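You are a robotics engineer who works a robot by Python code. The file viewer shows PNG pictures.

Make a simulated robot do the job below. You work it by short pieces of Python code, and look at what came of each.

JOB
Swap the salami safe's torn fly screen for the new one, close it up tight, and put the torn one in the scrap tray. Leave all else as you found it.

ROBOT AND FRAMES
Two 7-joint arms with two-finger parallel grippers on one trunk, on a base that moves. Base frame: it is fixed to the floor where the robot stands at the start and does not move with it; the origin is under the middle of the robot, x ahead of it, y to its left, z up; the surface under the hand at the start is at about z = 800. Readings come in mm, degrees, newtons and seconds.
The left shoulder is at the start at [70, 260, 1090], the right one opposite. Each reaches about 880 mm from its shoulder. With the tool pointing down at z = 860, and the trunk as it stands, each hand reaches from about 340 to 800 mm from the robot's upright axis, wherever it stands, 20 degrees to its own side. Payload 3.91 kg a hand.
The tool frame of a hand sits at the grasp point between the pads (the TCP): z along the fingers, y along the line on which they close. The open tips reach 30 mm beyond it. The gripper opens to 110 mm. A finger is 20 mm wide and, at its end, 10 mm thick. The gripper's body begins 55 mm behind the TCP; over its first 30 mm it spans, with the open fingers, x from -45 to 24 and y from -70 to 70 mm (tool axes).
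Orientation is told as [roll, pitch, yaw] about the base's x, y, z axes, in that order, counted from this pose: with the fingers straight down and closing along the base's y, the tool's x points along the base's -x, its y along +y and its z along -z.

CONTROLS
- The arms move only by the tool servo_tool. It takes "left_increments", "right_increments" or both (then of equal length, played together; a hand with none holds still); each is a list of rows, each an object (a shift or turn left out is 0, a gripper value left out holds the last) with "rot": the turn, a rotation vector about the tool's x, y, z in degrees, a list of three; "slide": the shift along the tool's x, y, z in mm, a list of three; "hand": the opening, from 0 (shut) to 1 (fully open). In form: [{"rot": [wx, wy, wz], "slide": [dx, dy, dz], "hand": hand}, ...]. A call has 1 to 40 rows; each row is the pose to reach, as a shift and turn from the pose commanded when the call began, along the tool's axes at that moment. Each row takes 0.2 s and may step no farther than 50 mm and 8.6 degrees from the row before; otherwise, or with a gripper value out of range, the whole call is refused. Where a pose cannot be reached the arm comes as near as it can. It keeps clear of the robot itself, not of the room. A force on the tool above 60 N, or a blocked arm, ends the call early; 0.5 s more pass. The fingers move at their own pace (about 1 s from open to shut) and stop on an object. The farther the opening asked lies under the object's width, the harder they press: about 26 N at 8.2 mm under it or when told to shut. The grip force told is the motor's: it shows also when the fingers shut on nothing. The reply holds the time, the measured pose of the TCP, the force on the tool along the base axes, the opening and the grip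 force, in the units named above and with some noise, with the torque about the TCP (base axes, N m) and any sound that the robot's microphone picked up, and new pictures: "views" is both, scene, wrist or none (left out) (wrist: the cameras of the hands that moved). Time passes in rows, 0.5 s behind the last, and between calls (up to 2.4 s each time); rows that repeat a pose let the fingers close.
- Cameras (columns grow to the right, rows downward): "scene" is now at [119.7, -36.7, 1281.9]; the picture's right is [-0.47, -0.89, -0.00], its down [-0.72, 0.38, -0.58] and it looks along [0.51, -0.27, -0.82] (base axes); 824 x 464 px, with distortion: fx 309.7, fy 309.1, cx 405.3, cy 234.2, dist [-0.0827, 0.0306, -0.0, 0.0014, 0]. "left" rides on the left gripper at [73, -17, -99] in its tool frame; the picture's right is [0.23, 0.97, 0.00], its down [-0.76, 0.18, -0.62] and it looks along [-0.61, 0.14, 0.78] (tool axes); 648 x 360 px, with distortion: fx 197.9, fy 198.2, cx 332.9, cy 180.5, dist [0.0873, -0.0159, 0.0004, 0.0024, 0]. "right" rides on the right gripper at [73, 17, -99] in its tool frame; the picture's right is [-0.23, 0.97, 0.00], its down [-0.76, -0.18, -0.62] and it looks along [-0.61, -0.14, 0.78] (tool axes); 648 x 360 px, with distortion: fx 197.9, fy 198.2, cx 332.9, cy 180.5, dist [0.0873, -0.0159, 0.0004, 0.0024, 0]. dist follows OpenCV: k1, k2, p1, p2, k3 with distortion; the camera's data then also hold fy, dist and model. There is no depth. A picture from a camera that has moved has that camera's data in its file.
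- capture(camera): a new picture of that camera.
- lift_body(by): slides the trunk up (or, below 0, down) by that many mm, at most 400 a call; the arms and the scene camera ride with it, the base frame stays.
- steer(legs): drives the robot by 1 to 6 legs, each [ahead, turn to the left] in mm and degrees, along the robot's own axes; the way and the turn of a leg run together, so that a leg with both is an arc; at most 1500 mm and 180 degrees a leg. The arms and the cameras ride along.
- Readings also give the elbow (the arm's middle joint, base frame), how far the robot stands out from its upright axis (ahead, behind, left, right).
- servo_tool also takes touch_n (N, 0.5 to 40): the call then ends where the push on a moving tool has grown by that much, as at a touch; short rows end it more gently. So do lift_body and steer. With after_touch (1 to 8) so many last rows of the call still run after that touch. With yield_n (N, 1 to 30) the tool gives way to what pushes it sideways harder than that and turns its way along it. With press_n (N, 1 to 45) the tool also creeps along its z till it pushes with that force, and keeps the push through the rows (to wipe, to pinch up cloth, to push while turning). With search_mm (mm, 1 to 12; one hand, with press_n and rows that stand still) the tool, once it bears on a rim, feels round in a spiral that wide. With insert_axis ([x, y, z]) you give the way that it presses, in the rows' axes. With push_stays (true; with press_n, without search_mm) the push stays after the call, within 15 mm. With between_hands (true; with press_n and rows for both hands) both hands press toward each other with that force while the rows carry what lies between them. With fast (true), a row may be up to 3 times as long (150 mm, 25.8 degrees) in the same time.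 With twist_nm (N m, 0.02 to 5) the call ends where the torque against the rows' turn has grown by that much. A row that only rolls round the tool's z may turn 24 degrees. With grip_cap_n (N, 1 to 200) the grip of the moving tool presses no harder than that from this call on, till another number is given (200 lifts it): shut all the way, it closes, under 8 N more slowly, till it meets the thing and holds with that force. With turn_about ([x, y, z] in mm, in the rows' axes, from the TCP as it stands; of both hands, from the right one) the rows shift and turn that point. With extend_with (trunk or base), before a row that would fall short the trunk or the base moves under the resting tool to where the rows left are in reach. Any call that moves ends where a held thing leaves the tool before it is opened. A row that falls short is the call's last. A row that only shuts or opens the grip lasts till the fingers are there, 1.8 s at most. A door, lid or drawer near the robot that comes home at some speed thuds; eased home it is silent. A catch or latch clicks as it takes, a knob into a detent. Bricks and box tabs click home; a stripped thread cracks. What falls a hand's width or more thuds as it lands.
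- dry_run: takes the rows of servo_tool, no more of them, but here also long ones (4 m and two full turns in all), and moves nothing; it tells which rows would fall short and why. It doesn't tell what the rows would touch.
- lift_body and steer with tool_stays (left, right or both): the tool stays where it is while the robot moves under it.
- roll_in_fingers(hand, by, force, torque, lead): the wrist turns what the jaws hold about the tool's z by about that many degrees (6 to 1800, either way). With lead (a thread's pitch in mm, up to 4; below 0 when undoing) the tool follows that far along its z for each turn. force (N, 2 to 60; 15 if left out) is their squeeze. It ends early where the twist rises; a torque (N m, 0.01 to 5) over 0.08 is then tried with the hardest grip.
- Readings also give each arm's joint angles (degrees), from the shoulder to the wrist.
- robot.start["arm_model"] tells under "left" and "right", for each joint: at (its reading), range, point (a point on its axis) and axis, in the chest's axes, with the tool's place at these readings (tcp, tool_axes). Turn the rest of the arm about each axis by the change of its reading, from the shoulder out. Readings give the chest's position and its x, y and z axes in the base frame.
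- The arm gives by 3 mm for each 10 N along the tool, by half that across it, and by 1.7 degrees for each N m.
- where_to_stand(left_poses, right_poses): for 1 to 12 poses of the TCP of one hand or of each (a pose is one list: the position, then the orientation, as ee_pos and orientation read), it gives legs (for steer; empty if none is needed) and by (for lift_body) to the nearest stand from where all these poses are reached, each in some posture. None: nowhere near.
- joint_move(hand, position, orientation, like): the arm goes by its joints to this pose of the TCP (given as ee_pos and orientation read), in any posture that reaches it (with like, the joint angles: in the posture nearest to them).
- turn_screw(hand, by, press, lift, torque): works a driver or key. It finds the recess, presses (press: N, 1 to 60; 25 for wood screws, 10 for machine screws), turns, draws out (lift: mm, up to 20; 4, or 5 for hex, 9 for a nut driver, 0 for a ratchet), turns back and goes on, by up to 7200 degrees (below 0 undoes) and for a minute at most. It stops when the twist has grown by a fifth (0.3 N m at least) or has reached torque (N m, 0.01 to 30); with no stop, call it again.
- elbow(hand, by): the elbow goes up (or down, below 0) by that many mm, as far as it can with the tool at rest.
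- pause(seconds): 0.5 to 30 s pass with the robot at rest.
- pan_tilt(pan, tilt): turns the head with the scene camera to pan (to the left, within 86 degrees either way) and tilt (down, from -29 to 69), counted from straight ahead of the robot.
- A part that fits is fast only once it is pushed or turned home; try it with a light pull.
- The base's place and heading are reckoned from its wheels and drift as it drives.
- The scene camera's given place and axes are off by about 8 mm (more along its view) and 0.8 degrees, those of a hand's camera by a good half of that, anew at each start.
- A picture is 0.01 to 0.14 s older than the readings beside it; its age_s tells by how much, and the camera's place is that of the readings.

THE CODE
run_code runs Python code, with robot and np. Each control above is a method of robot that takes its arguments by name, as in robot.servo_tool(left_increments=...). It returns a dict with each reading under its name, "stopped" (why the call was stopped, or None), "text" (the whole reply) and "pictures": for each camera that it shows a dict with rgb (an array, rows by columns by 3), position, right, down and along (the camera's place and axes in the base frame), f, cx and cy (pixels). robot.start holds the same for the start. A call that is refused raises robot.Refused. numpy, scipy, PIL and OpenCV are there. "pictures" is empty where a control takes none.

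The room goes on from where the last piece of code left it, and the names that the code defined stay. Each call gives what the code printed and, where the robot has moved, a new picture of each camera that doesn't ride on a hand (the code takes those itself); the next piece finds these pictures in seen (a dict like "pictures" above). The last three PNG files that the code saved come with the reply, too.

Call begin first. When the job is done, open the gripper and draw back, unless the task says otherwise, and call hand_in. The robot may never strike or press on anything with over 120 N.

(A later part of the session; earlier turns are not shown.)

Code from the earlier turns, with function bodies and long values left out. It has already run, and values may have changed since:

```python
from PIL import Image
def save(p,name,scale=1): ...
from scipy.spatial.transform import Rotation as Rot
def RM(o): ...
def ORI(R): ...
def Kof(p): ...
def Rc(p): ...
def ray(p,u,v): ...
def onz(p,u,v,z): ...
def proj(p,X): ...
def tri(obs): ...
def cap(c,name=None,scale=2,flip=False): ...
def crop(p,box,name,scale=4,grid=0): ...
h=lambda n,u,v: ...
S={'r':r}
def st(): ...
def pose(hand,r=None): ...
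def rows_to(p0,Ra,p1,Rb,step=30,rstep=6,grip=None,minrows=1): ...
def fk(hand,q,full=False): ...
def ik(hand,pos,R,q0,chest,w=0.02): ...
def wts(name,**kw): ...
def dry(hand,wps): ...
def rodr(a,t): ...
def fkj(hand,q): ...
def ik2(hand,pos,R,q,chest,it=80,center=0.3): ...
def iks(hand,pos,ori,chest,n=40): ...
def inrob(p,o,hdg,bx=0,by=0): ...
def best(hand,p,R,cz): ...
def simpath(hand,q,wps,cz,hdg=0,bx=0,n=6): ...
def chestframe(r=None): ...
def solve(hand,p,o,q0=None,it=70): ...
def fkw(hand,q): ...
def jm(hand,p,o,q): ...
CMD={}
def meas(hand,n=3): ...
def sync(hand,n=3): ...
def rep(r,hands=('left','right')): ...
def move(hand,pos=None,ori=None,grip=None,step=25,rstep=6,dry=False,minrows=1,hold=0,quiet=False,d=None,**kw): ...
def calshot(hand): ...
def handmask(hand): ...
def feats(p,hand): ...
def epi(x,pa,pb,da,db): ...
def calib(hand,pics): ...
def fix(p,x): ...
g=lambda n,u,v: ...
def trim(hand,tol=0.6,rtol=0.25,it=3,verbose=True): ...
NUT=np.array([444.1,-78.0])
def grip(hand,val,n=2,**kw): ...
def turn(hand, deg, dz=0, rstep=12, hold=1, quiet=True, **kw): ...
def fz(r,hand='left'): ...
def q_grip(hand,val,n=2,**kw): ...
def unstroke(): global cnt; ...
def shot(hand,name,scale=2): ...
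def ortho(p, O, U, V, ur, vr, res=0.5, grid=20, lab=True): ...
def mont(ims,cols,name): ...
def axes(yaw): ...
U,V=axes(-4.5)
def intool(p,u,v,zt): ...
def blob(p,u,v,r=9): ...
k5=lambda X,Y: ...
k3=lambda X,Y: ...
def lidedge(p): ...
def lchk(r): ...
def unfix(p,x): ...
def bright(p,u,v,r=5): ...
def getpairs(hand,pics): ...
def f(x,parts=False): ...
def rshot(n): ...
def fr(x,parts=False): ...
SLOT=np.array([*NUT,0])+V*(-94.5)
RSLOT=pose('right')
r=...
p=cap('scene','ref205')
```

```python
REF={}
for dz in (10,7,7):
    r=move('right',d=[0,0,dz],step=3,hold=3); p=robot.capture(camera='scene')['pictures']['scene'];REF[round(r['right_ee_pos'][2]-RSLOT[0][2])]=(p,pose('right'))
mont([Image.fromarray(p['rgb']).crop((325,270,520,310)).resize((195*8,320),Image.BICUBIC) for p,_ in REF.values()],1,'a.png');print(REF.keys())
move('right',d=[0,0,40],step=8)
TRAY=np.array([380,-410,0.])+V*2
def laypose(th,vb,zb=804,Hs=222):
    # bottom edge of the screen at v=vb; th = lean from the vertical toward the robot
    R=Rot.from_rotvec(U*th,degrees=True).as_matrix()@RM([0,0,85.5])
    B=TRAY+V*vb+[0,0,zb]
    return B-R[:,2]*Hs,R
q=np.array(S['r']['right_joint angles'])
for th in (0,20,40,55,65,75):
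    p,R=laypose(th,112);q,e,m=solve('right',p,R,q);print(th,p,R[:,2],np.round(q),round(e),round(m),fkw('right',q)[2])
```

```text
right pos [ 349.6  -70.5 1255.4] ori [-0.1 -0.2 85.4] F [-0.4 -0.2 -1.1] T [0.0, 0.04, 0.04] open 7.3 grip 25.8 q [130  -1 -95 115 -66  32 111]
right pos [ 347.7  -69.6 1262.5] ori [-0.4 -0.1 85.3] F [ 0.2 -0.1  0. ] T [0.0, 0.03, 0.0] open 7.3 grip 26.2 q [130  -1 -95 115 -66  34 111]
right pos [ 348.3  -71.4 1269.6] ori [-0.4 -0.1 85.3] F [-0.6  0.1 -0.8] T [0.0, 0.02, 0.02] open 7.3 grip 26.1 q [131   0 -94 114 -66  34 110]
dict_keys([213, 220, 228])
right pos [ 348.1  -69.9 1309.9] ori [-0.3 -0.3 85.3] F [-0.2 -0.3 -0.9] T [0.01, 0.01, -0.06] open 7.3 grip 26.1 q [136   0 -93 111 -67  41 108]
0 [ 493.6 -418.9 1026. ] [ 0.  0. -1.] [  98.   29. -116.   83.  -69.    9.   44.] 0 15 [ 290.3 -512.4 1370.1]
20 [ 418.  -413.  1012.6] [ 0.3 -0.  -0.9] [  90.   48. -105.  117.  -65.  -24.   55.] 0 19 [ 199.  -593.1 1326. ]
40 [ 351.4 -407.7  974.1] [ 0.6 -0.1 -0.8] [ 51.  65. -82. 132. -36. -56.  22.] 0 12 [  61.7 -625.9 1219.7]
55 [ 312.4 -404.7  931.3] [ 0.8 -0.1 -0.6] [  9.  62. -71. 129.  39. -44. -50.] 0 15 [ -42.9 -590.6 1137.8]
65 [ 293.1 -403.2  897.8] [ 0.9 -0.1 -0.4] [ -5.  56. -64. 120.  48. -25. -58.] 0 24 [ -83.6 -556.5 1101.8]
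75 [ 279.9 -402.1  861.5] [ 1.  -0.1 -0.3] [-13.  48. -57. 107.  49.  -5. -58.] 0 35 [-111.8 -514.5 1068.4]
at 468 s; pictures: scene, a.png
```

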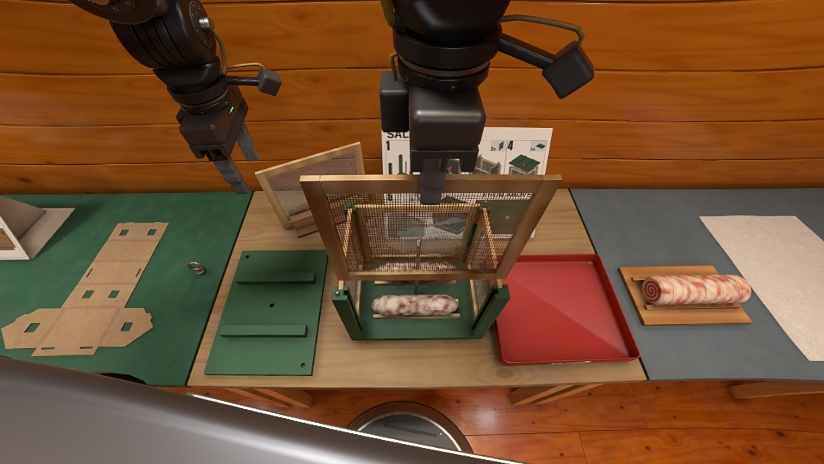

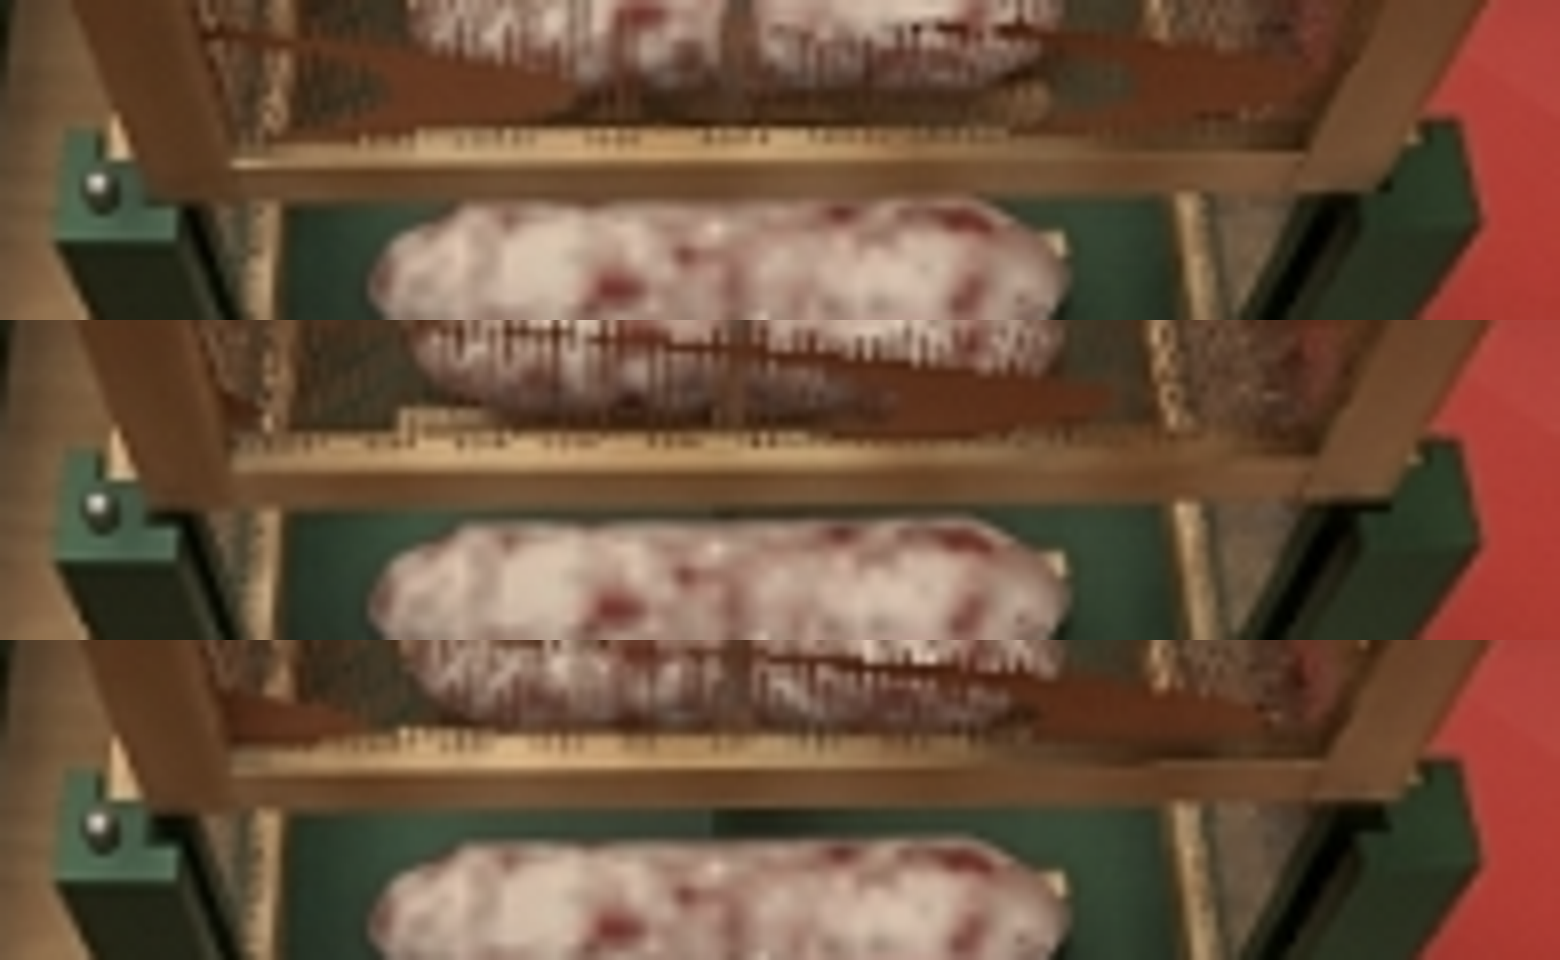

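```python
Hs=217
r=move('right',[400,-412,1300],[0,0,85.5],step=18)
p,R=laypose(15,90,900,Hs); move('right',p,R,dry=True); r=move('right',p,R,step=15,rstep=3)
p,R=laypose(35,105,835,Hs); move('right',p,R,dry=True); r=move('right',p,R,step=10,rstep=3,touch_n=6)
trim('right',it=2)
shot('right','a');
r=robot.pan_tilt(pan=-20,tilt=60);S['r']=r;save(r['pictures']['scene'],'b.png',2)
```

```text
right pos [ 396.  -410.6 1299.4] ori [-0.3  0.3 85.3] F [ 0.1  0.5 -0.5] T [0.01, 0.01, 0.01] open 7.3 grip 26.2 q [ 142   33 -128  106  -73   38   54]
every row is in reach
right pos [ 413.6 -413.1 1110.7] ori [-15.5   0.   85.2] F [-0.4  0.2 -1.2] T [-0.01, -0.01, 0.02] open 7.3 grip 25.9 q [ 116   44 -124  121  -61   -5   64]
every row is in reach
right pos [ 360.7 -410.5 1012.7] ori [-35.2   0.   85.1] F [ 0.6 -0.7 -0.9] T [0.02, 0.06, 0.02] open 7.3 grip 26.1 q [  92   57 -121  135  -44  -49   50]
 trim 2 err [-0.1 -0.7  0.5] [0.0, 0.11, 0.16] F [0.0, 0.4, -1.2] T [0.0, 0.04, 0.02]
at 485 s; pictures: scene, a.png, b.png
```

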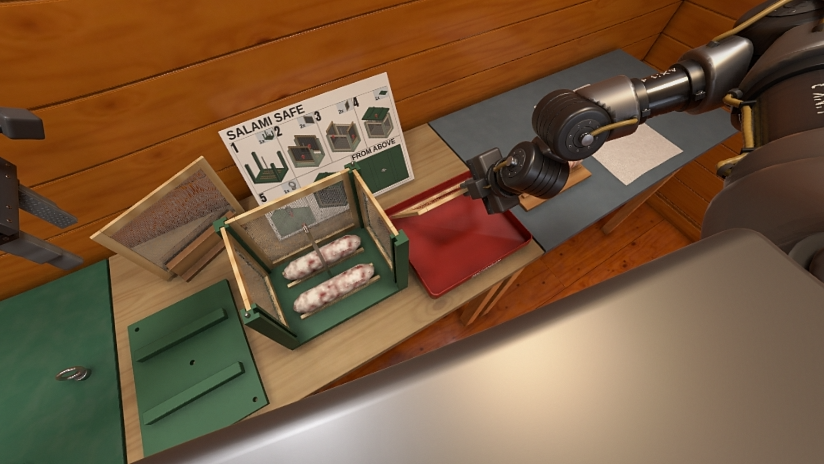

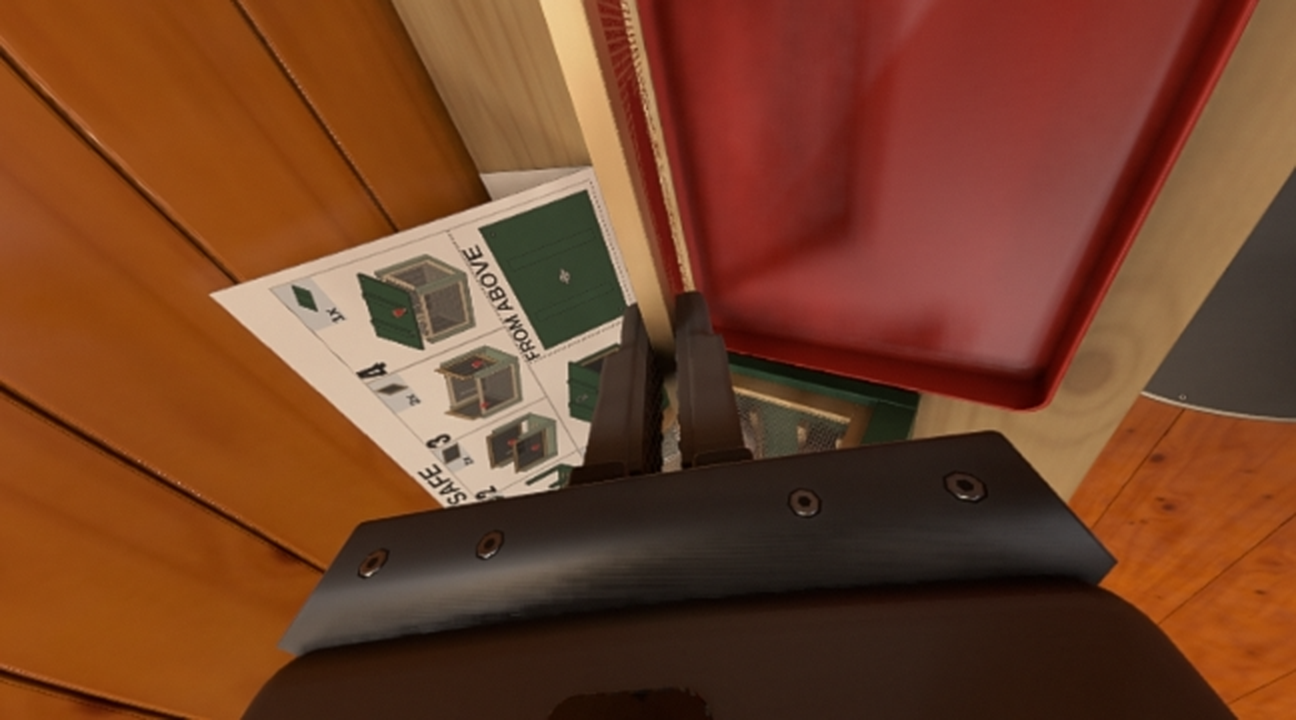

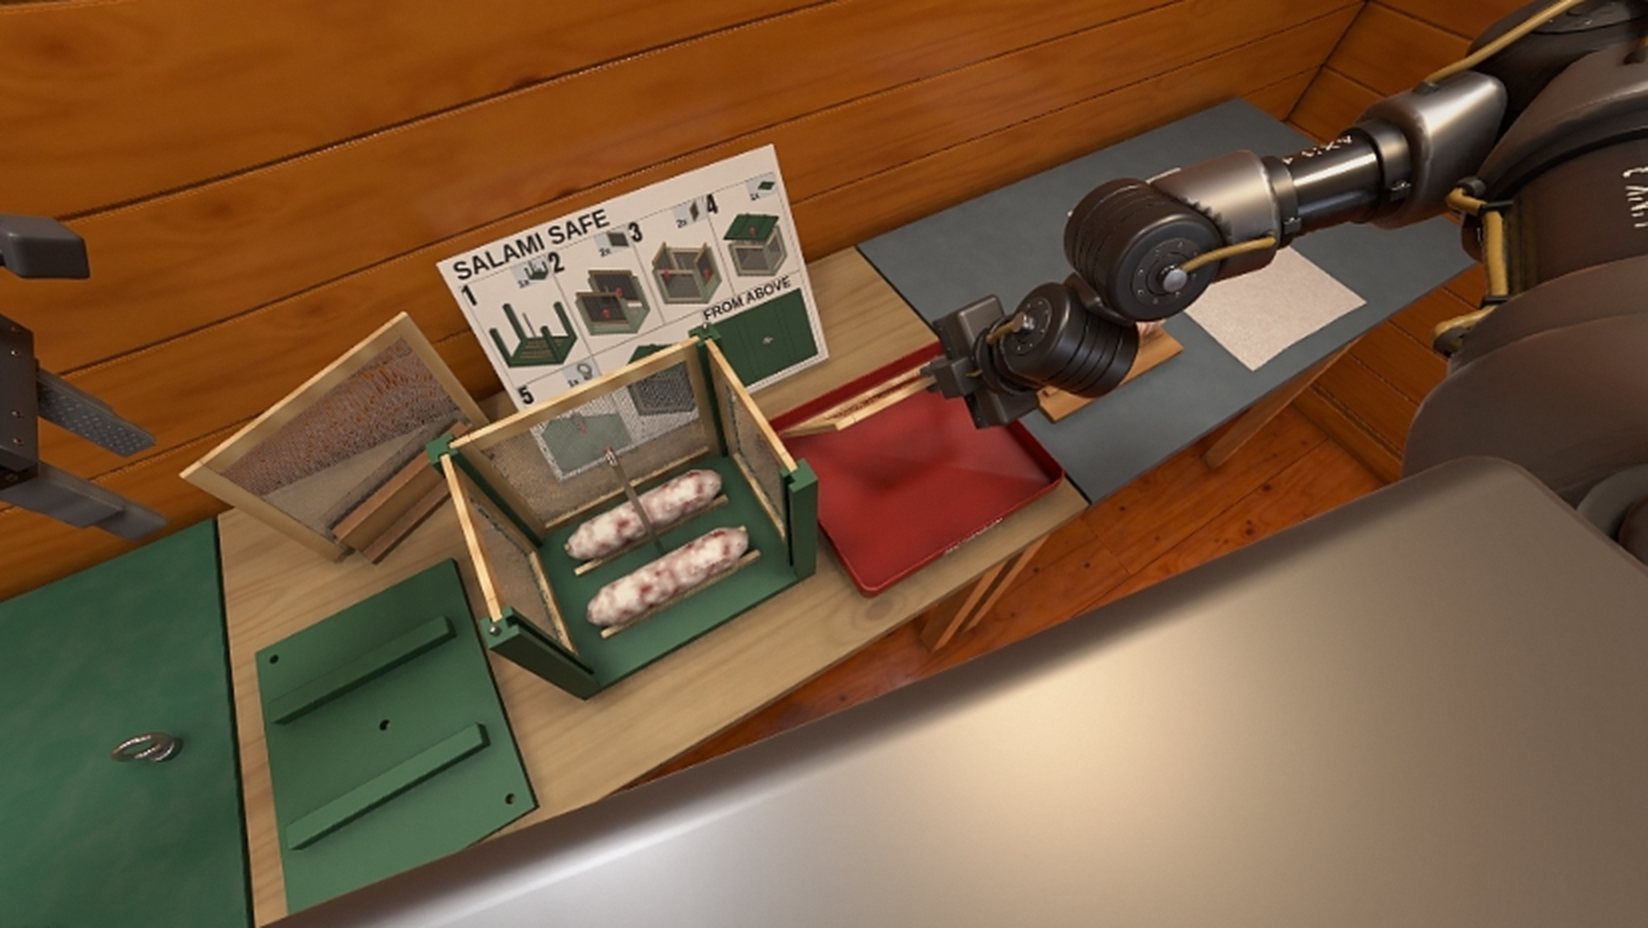

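```python
p,R=laypose(48,113,825,Hs); move('right',p,R,dry=True); r=move('right',p,R,step=6,rstep=1.5,hold=2)
trim('right',it=2)
r=move('right',d=[0,0,-30],step=1,touch_n=1.8)
r=robot.pause(seconds=0.8);rep(r,('right',))
t,R=pose('right');B=t+R[:,2]*Hs;print('bottom',B,(B-TRAY)@V,(B-TRAY)@U)
shot('right','a');
```

```text
every row is in reach
right pos [ 333.1 -405.3  969.9] ori [-48.1  -0.1  85.4] F [-0.7 -0.1 -1.1] T [0.03, 0.06, 0.01] open 7.3 grip 26.1 q [  50   67 -107  134   26  -57  -24]
 trim 2 err [-0.6  0.9 -1.2] [-0.1, -0.01, -0.14] F [-0.4, -0.7, -0.7] T [0.03, 0.03, 0.0]
  (resynced; target was [ 333.9 -406.4  940.2] )
right pos [ 334.5 -405.8  951.9] ori [-48.2  -0.2  85.6] F [ 0.6 -0.2 -0.1] T [0.02, 0.0, 0.0] open 7.3 grip 25.7 q [  48   66 -107  131   29  -55  -26]
  >> stopped in row 21 (right hand): the force on the tool changed by as much as was asked; the commanded pose now lies on the row's line, as far along as the tool got ["stopped in row 21 (right hand): the force on the tool changed by as much as was asked; the commanded pose now lies on the row's line, as far along as the tool got"]
right pos [ 335.4 -407.1  953.4] ori [-48.2   0.   85.4] F [0.5 0.6 1.4] T [0.13, -0.14, 0.01] open 7.3 grip 26.1 q [  48   66 -107  131   28  -55  -26]
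bottom [ 496.6 -420.1  808.8] 115.0780010819369 0.8905541902462534
at 496 s; pictures: scene, a.png
```

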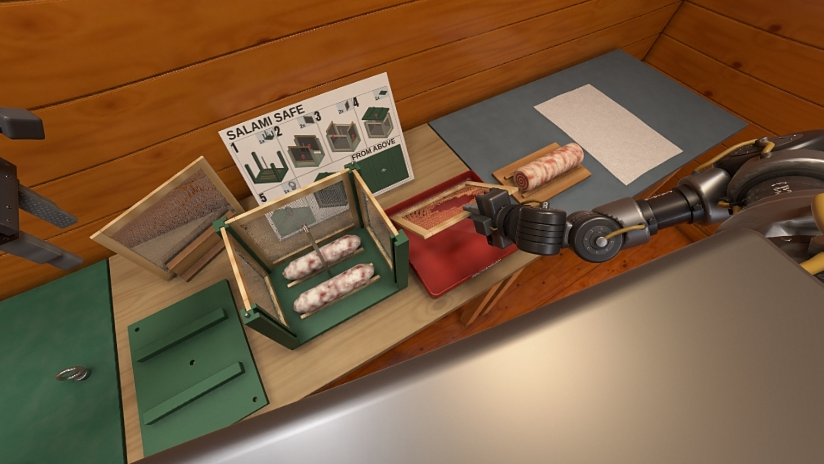

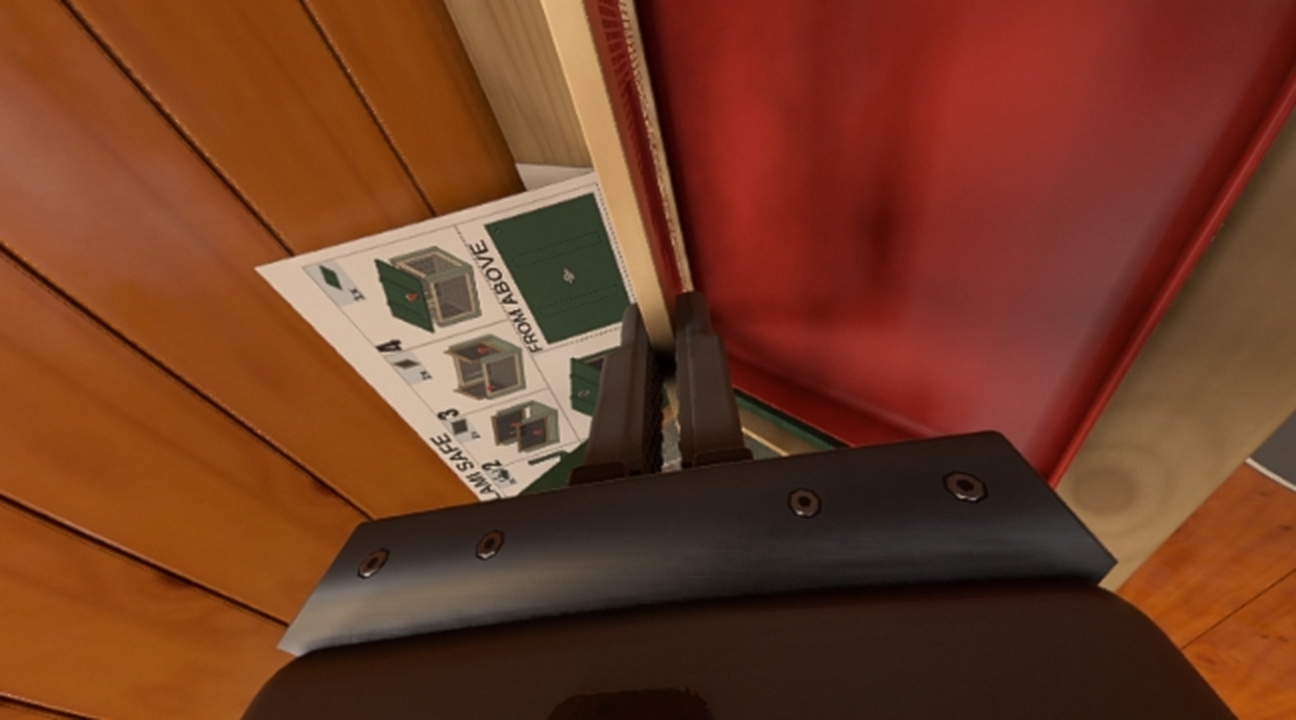

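```python
def dvec(th): a=np.radians(th); return V*np.sin(a)+np.array([0,0,-np.cos(a)])
def nvec(th): a=np.radians(th); return -V*np.cos(a)+np.array([0,0,-np.sin(a)])
B0=TRAY+V*112.5+[0,0,805]
def cradle(ths,w,th=48,bias=0):
    C=B0+V*bias-Hs*dvec(ths); return C-nvec(th)*w/2, laypose(th,0)[1]
def multi(hand,poses,grips=None,**kw):
    p0,Ra=CMD[hand];rows=[]
    for i,(p,R) in enumerate(poses):
        row={'slide':[float(x) for x in Ra.T@(p-p0)],'rot':[float(x) for x in Rot.from_matrix(Ra.T@R).as_rotvec(degrees=True)]}
        if grips is not None: row['hand']=float(grips[i])
        rows.append(row)
    if kw.pop('dry',False): print(robot.dry_run(**{hand+'_increments':rows})['text']);return
    r=robot.servo_tool(**{hand+'_increments':rows},**kw)
    CMD[hand]=pose(hand,r) if r['stopped'] else poses[-1]
    rep(r,(hand,));return r
ths=np.linspace(49,72,24);ws=np.minimum(12+np.arange(24)*4.,56)
ps=[cradle(a,w,48,(a-48)/6) for a,w in zip(ths,ws)]
multi('right',ps+[cradle(81,56,48,5)],dry=True)
r=multi('right',ps,ws/110)
shot('right','a');p=cap('scene','sc');crop(p,(370,140,570,320),'b.png',6)
```

```text
every row is in reach
right pos [ 311.3 -405.8  893.7] ori [-47.9   0.   85.5] F [0.5 0.8 0.2] T [0.06, 0.01, 0.0] open 56.1 grip 0.3 q [  38   62 -107  124   41  -48  -35]
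at 502 s; pictures: scene, a.png, sc.png, b.png
```

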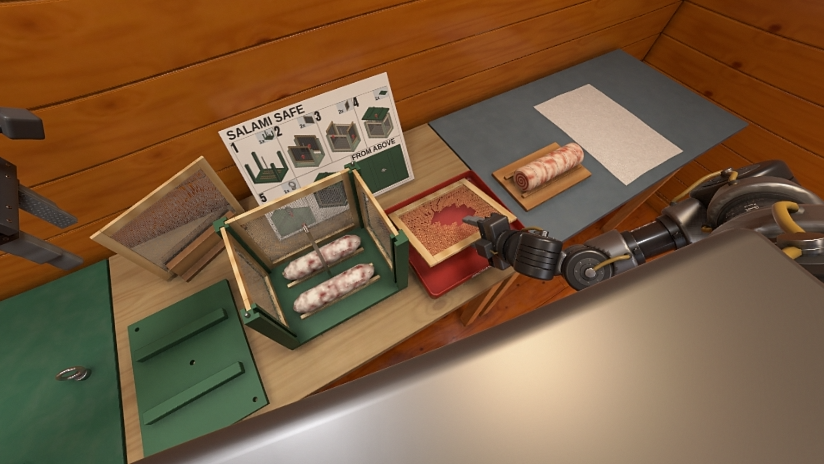

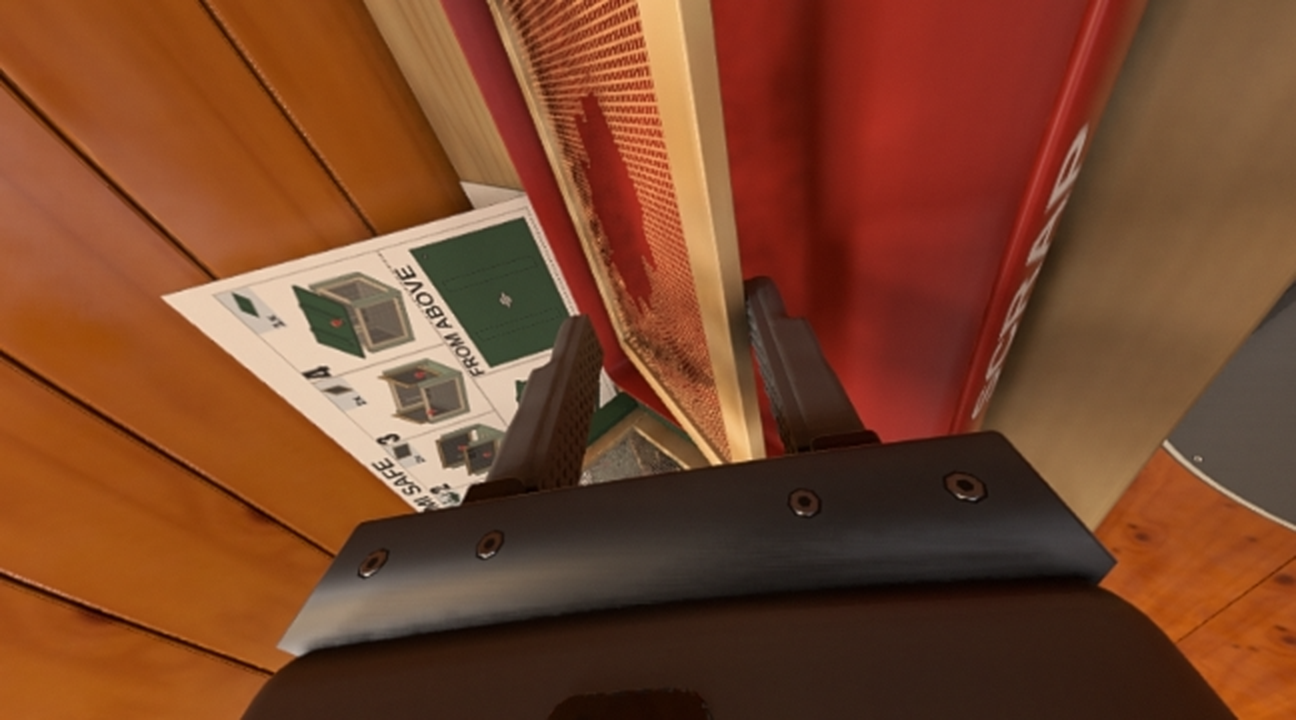

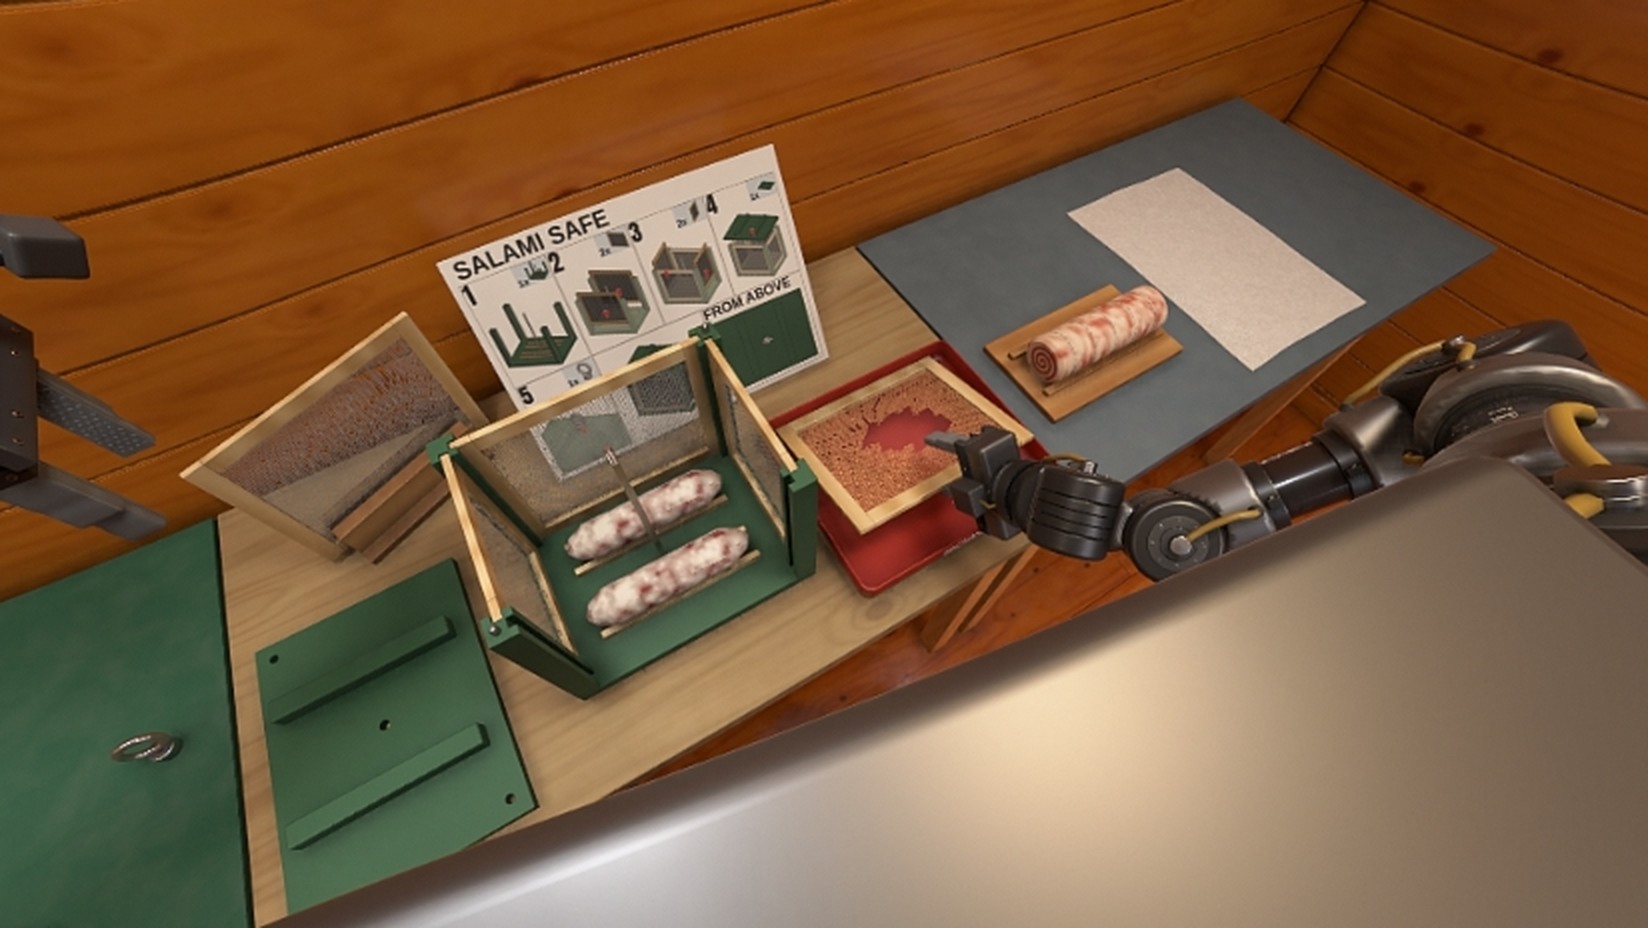

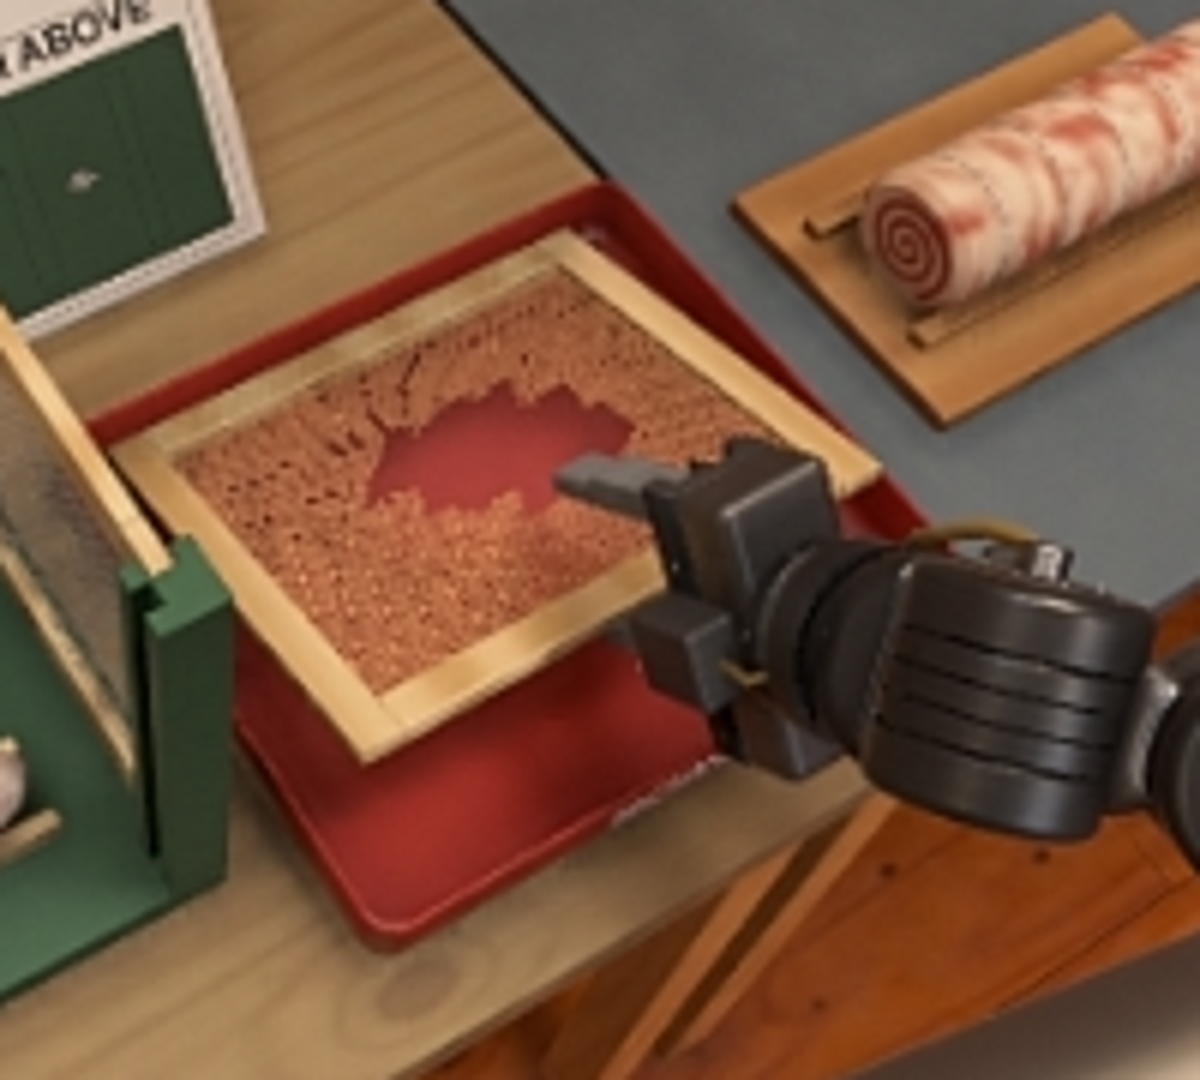

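```python
ps=[cradle(a,56,48,4+(a-72)/5) for a in np.linspace(72.5,81.3,20)]
r=multi('right',ps,touch_n=3)
shot('right','a')
t,R=pose('right');tip=t+R[:,2]*30+nvec(48)*38;print('outer tip',(tip-TRAY)@V,tip[2])
if not r['stopped']:
    r=move('right',d=-V*16,step=1.5,touch_n=3)
    shot('right','b')
    t,R=pose('right');tip=t+R[:,2]*30+nvec(48)*38;print('outer tip',(tip-TRAY)@V,tip[2])
```

```text
right pos [ 305.5 -405.6  861.6] ori [-47.9   0.   85.4] F [-0.6  0.3 -1.5] T [0.0, 0.02, -0.01] open 56.3 grip 0.4 q [  36   60 -109  119   44  -45  -34]
outer tip -79.77543718992223 813.047698063095
right pos [ 289.7 -402.8  859.9] ori [-47.9   0.   85.4] F [-0.3 -0.7 -0.6] T [0.0, -0.03, 0.0] open 56.1 grip 0.1 q [  33   60 -109  120   48  -44  -38]
outer tip -95.76210835008919 811.2476980630951
at 510 s; pictures: scene, a.png, b.png
```

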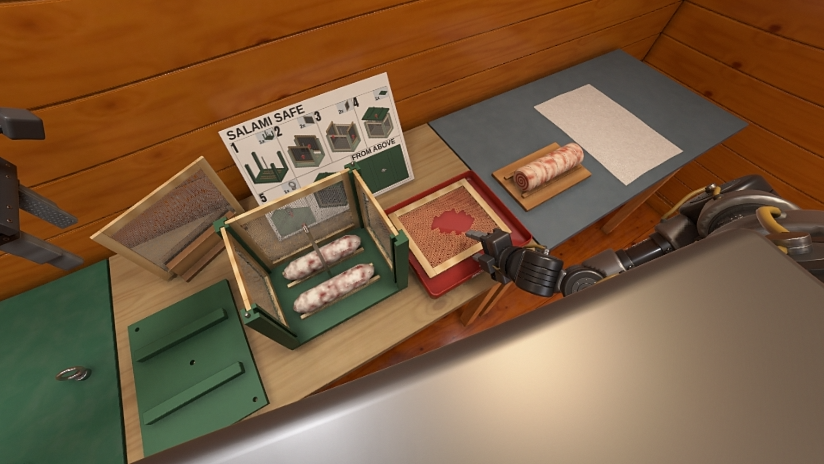

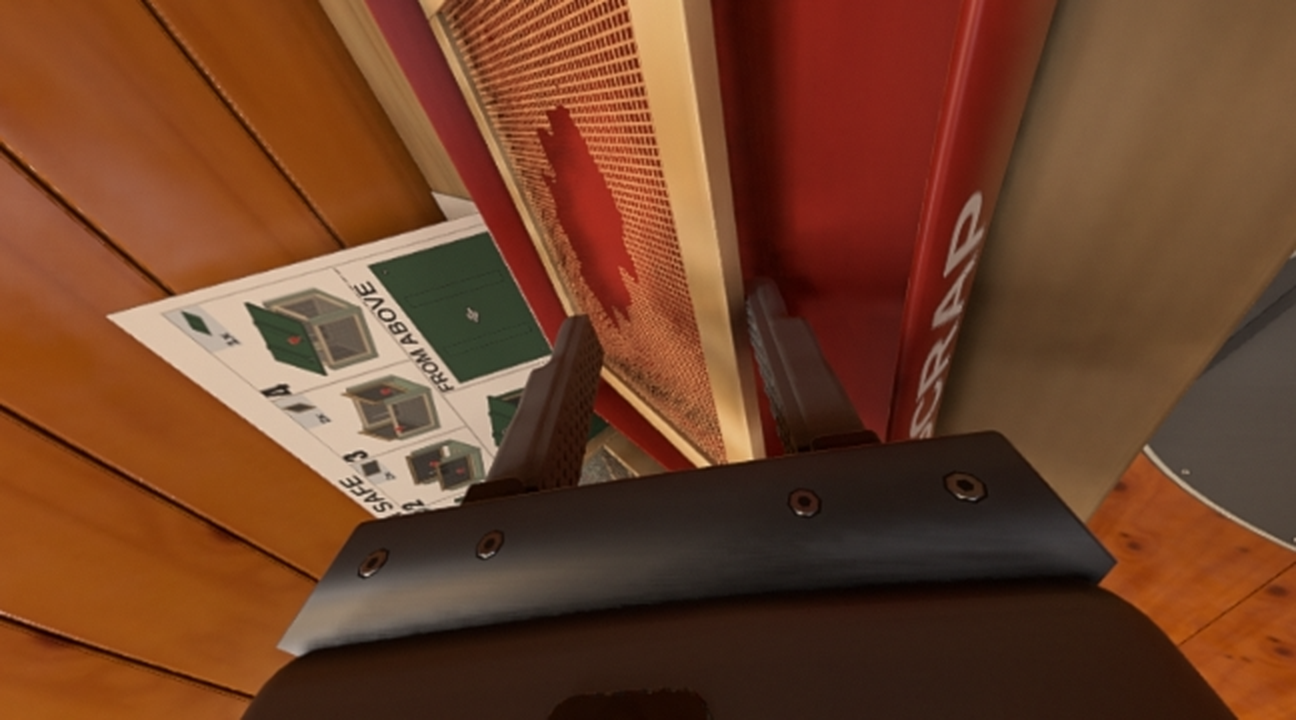

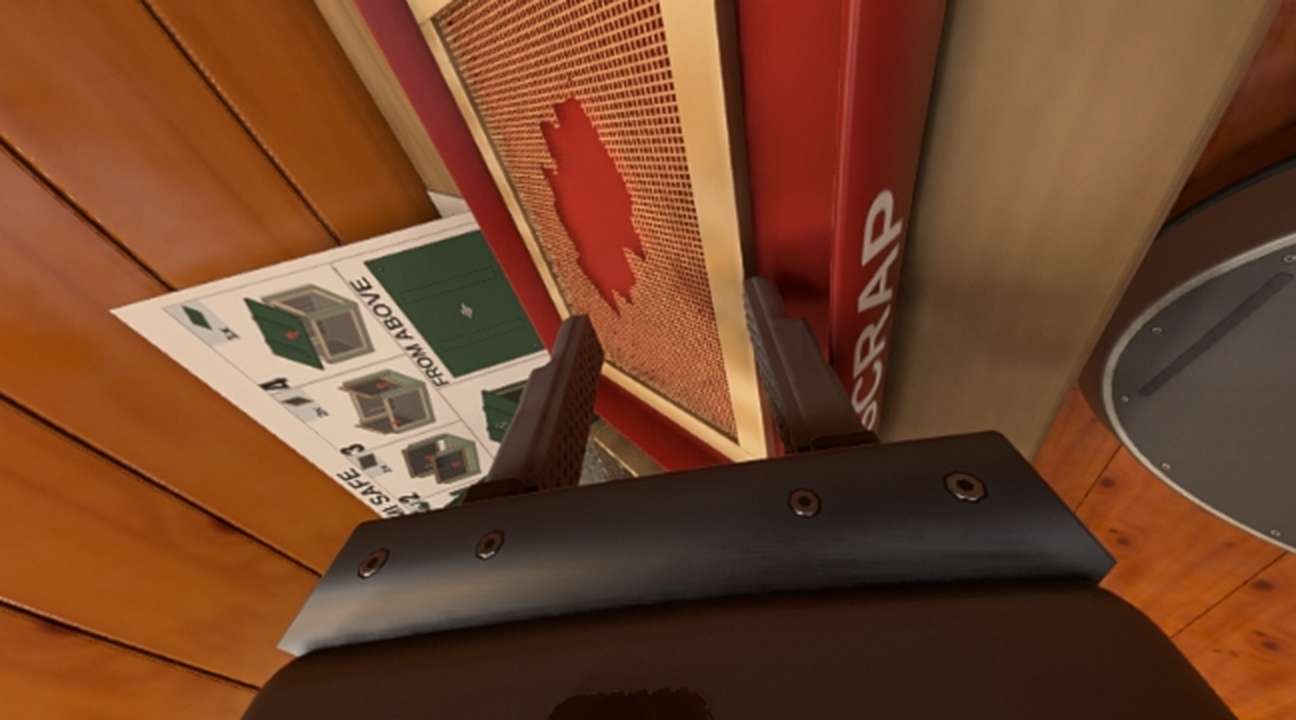

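```python
r=move('right',d=-V*5+np.array([0,0,1.]),step=1,touch_n=3)
r=move('right',d=-dvec(48)*20,step=1.5,touch_n=3)
shot('right','a')
if not r['stopped']:
    r=move('right',d=-dvec(35)*40,step=8,touch_n=4)
    r=move('right',d=[30,0,80],step=15)
shot('right','b');
```

```text
right pos [ 285.3 -401.8  861.7] ori [-47.9   0.   85.4] F [ 1.9 -0.6  2.3] T [0.01, 0.01, -0.01] open 55.6 grip 0.0 q [  32   60 -109  120   49  -44  -39]
right pos [ 268.3 -403.1  874.7] ori [-47.9   0.   85.4] F [ 0.6 -0.9 -0.5] T [0.02, 0.01, -0.02] open 56.4 grip 0.0 q [  30   62 -109  124   52  -44  -44]
right pos [ 245.1 -400.4  909.8] ori [-47.9   0.   85.5] F [-0.9 -0.2  0. ] T [0.02, 0.0, 0.0] open 56.4 grip 0.0 q [  26   65 -108  132   59  -44  -53]
right pos [ 277.  -399.7  986.3] ori [-47.8   0.1  85.4] F [ 0.6 -0.1 -0.3] T [0.03, 0.02, -0.02] open 56.4 grip 0.1 q [  37   70 -106  144   52  -56  -52]
at 519 s; pictures: scene, a.png, b.png
```

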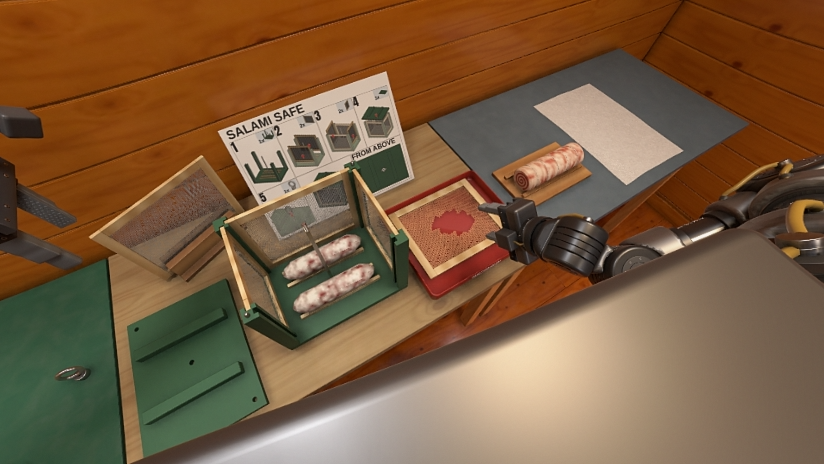

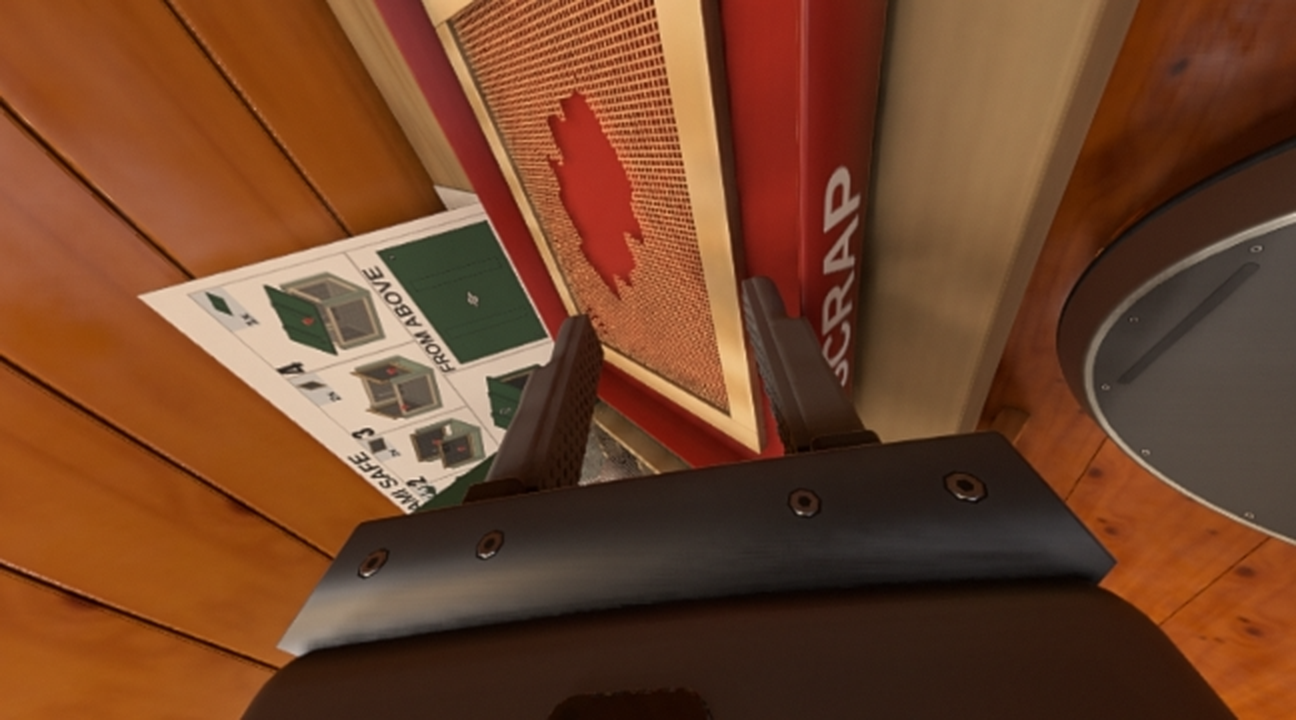

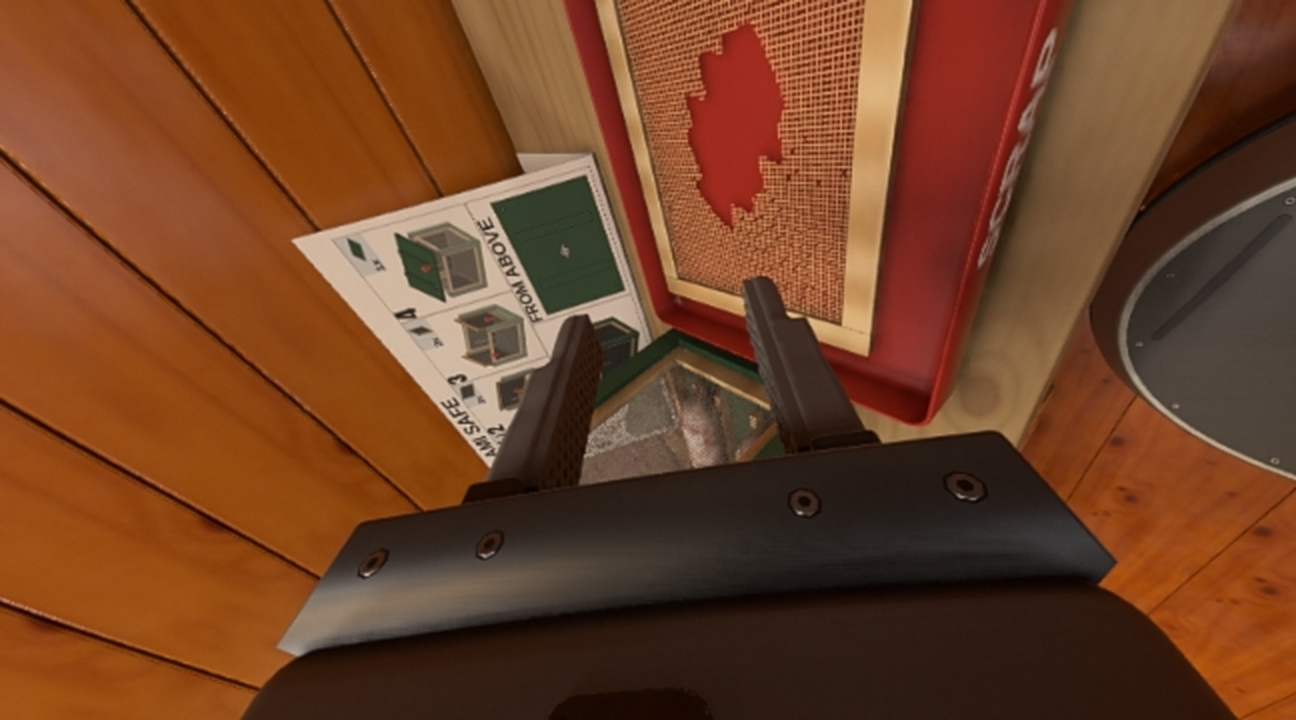

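```python
p,R=laypose(35,115,850,Hs); r=move('right',p,R,step=15,rstep=3)
p,R=laypose(15,100,900,Hs); r=move('right',p,R,step=15,rstep=3)
r=move('right',[420,-440,1150],[0,0,85.5],step=15,rstep=3)
r=robot.pan_tilt(pan=10,tilt=55);S['r']=r
print(sync('left',1))
move('left',[620,150,1130],[0,0,18],grip=1.0,dry=True)
move('left',[600,140,1130],[0,0,30],grip=1.0);shot('left','ns1')
move('left',[650,140,1150],[0,0,25]);shot('left','ns2');
```

```text
right pos [ 374.  -409.7 1028.4] ori [-34.8   0.2  85.2] F [1.1 0.  0. ] T [0.0, -0.01, -0.02] open 56.4 grip 0.0 q [  98   55 -124  134  -46  -46   54]
right pos [ 426.1 -414.3 1109.2] ori [-14.8   0.1  85.6] F [ 0.5  0.4 -0.6] T [-0.04, 0.0, -0.04] open 56.4 grip 0.0 q [ 114   43 -120  118  -63   -4   62]
right pos [ 421.2 -438.8 1152.3] ori [ 0.2  0.3 85.6] F [-0.2  0.7 -0.3] T [-0.01, 0.0, 0.01] open 56.4 grip 0.1 q [ 119   39 -122  105  -72   18   52]
(array([ 520.6,  200.7, 1199.8]), array([-0.1,  0.3, 89.7]), array([0., 0., 0.]))
every row is in reach
left pos [ 599.7  141.4 1129.2] ori [ 0.1  0.2 29.9] F [ 0.1  0.1 -0.5] T [0.0, 0.01, 0.0] open 110.1 grip 0.1 q [ 118   32 -128  100  -64   20 -161]
left pos [ 649.1  138.2 1151.7] ori [-0.1  0.  25.1] F [-0.5 -0.8 -0.4] T [0.01, -0.01, -0.01] open 110.1 grip 0.1 q [ 120   26 -135   87  -60   29 -173]
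at 531 s; pictures: scene, ns1.png, ns2.png
```

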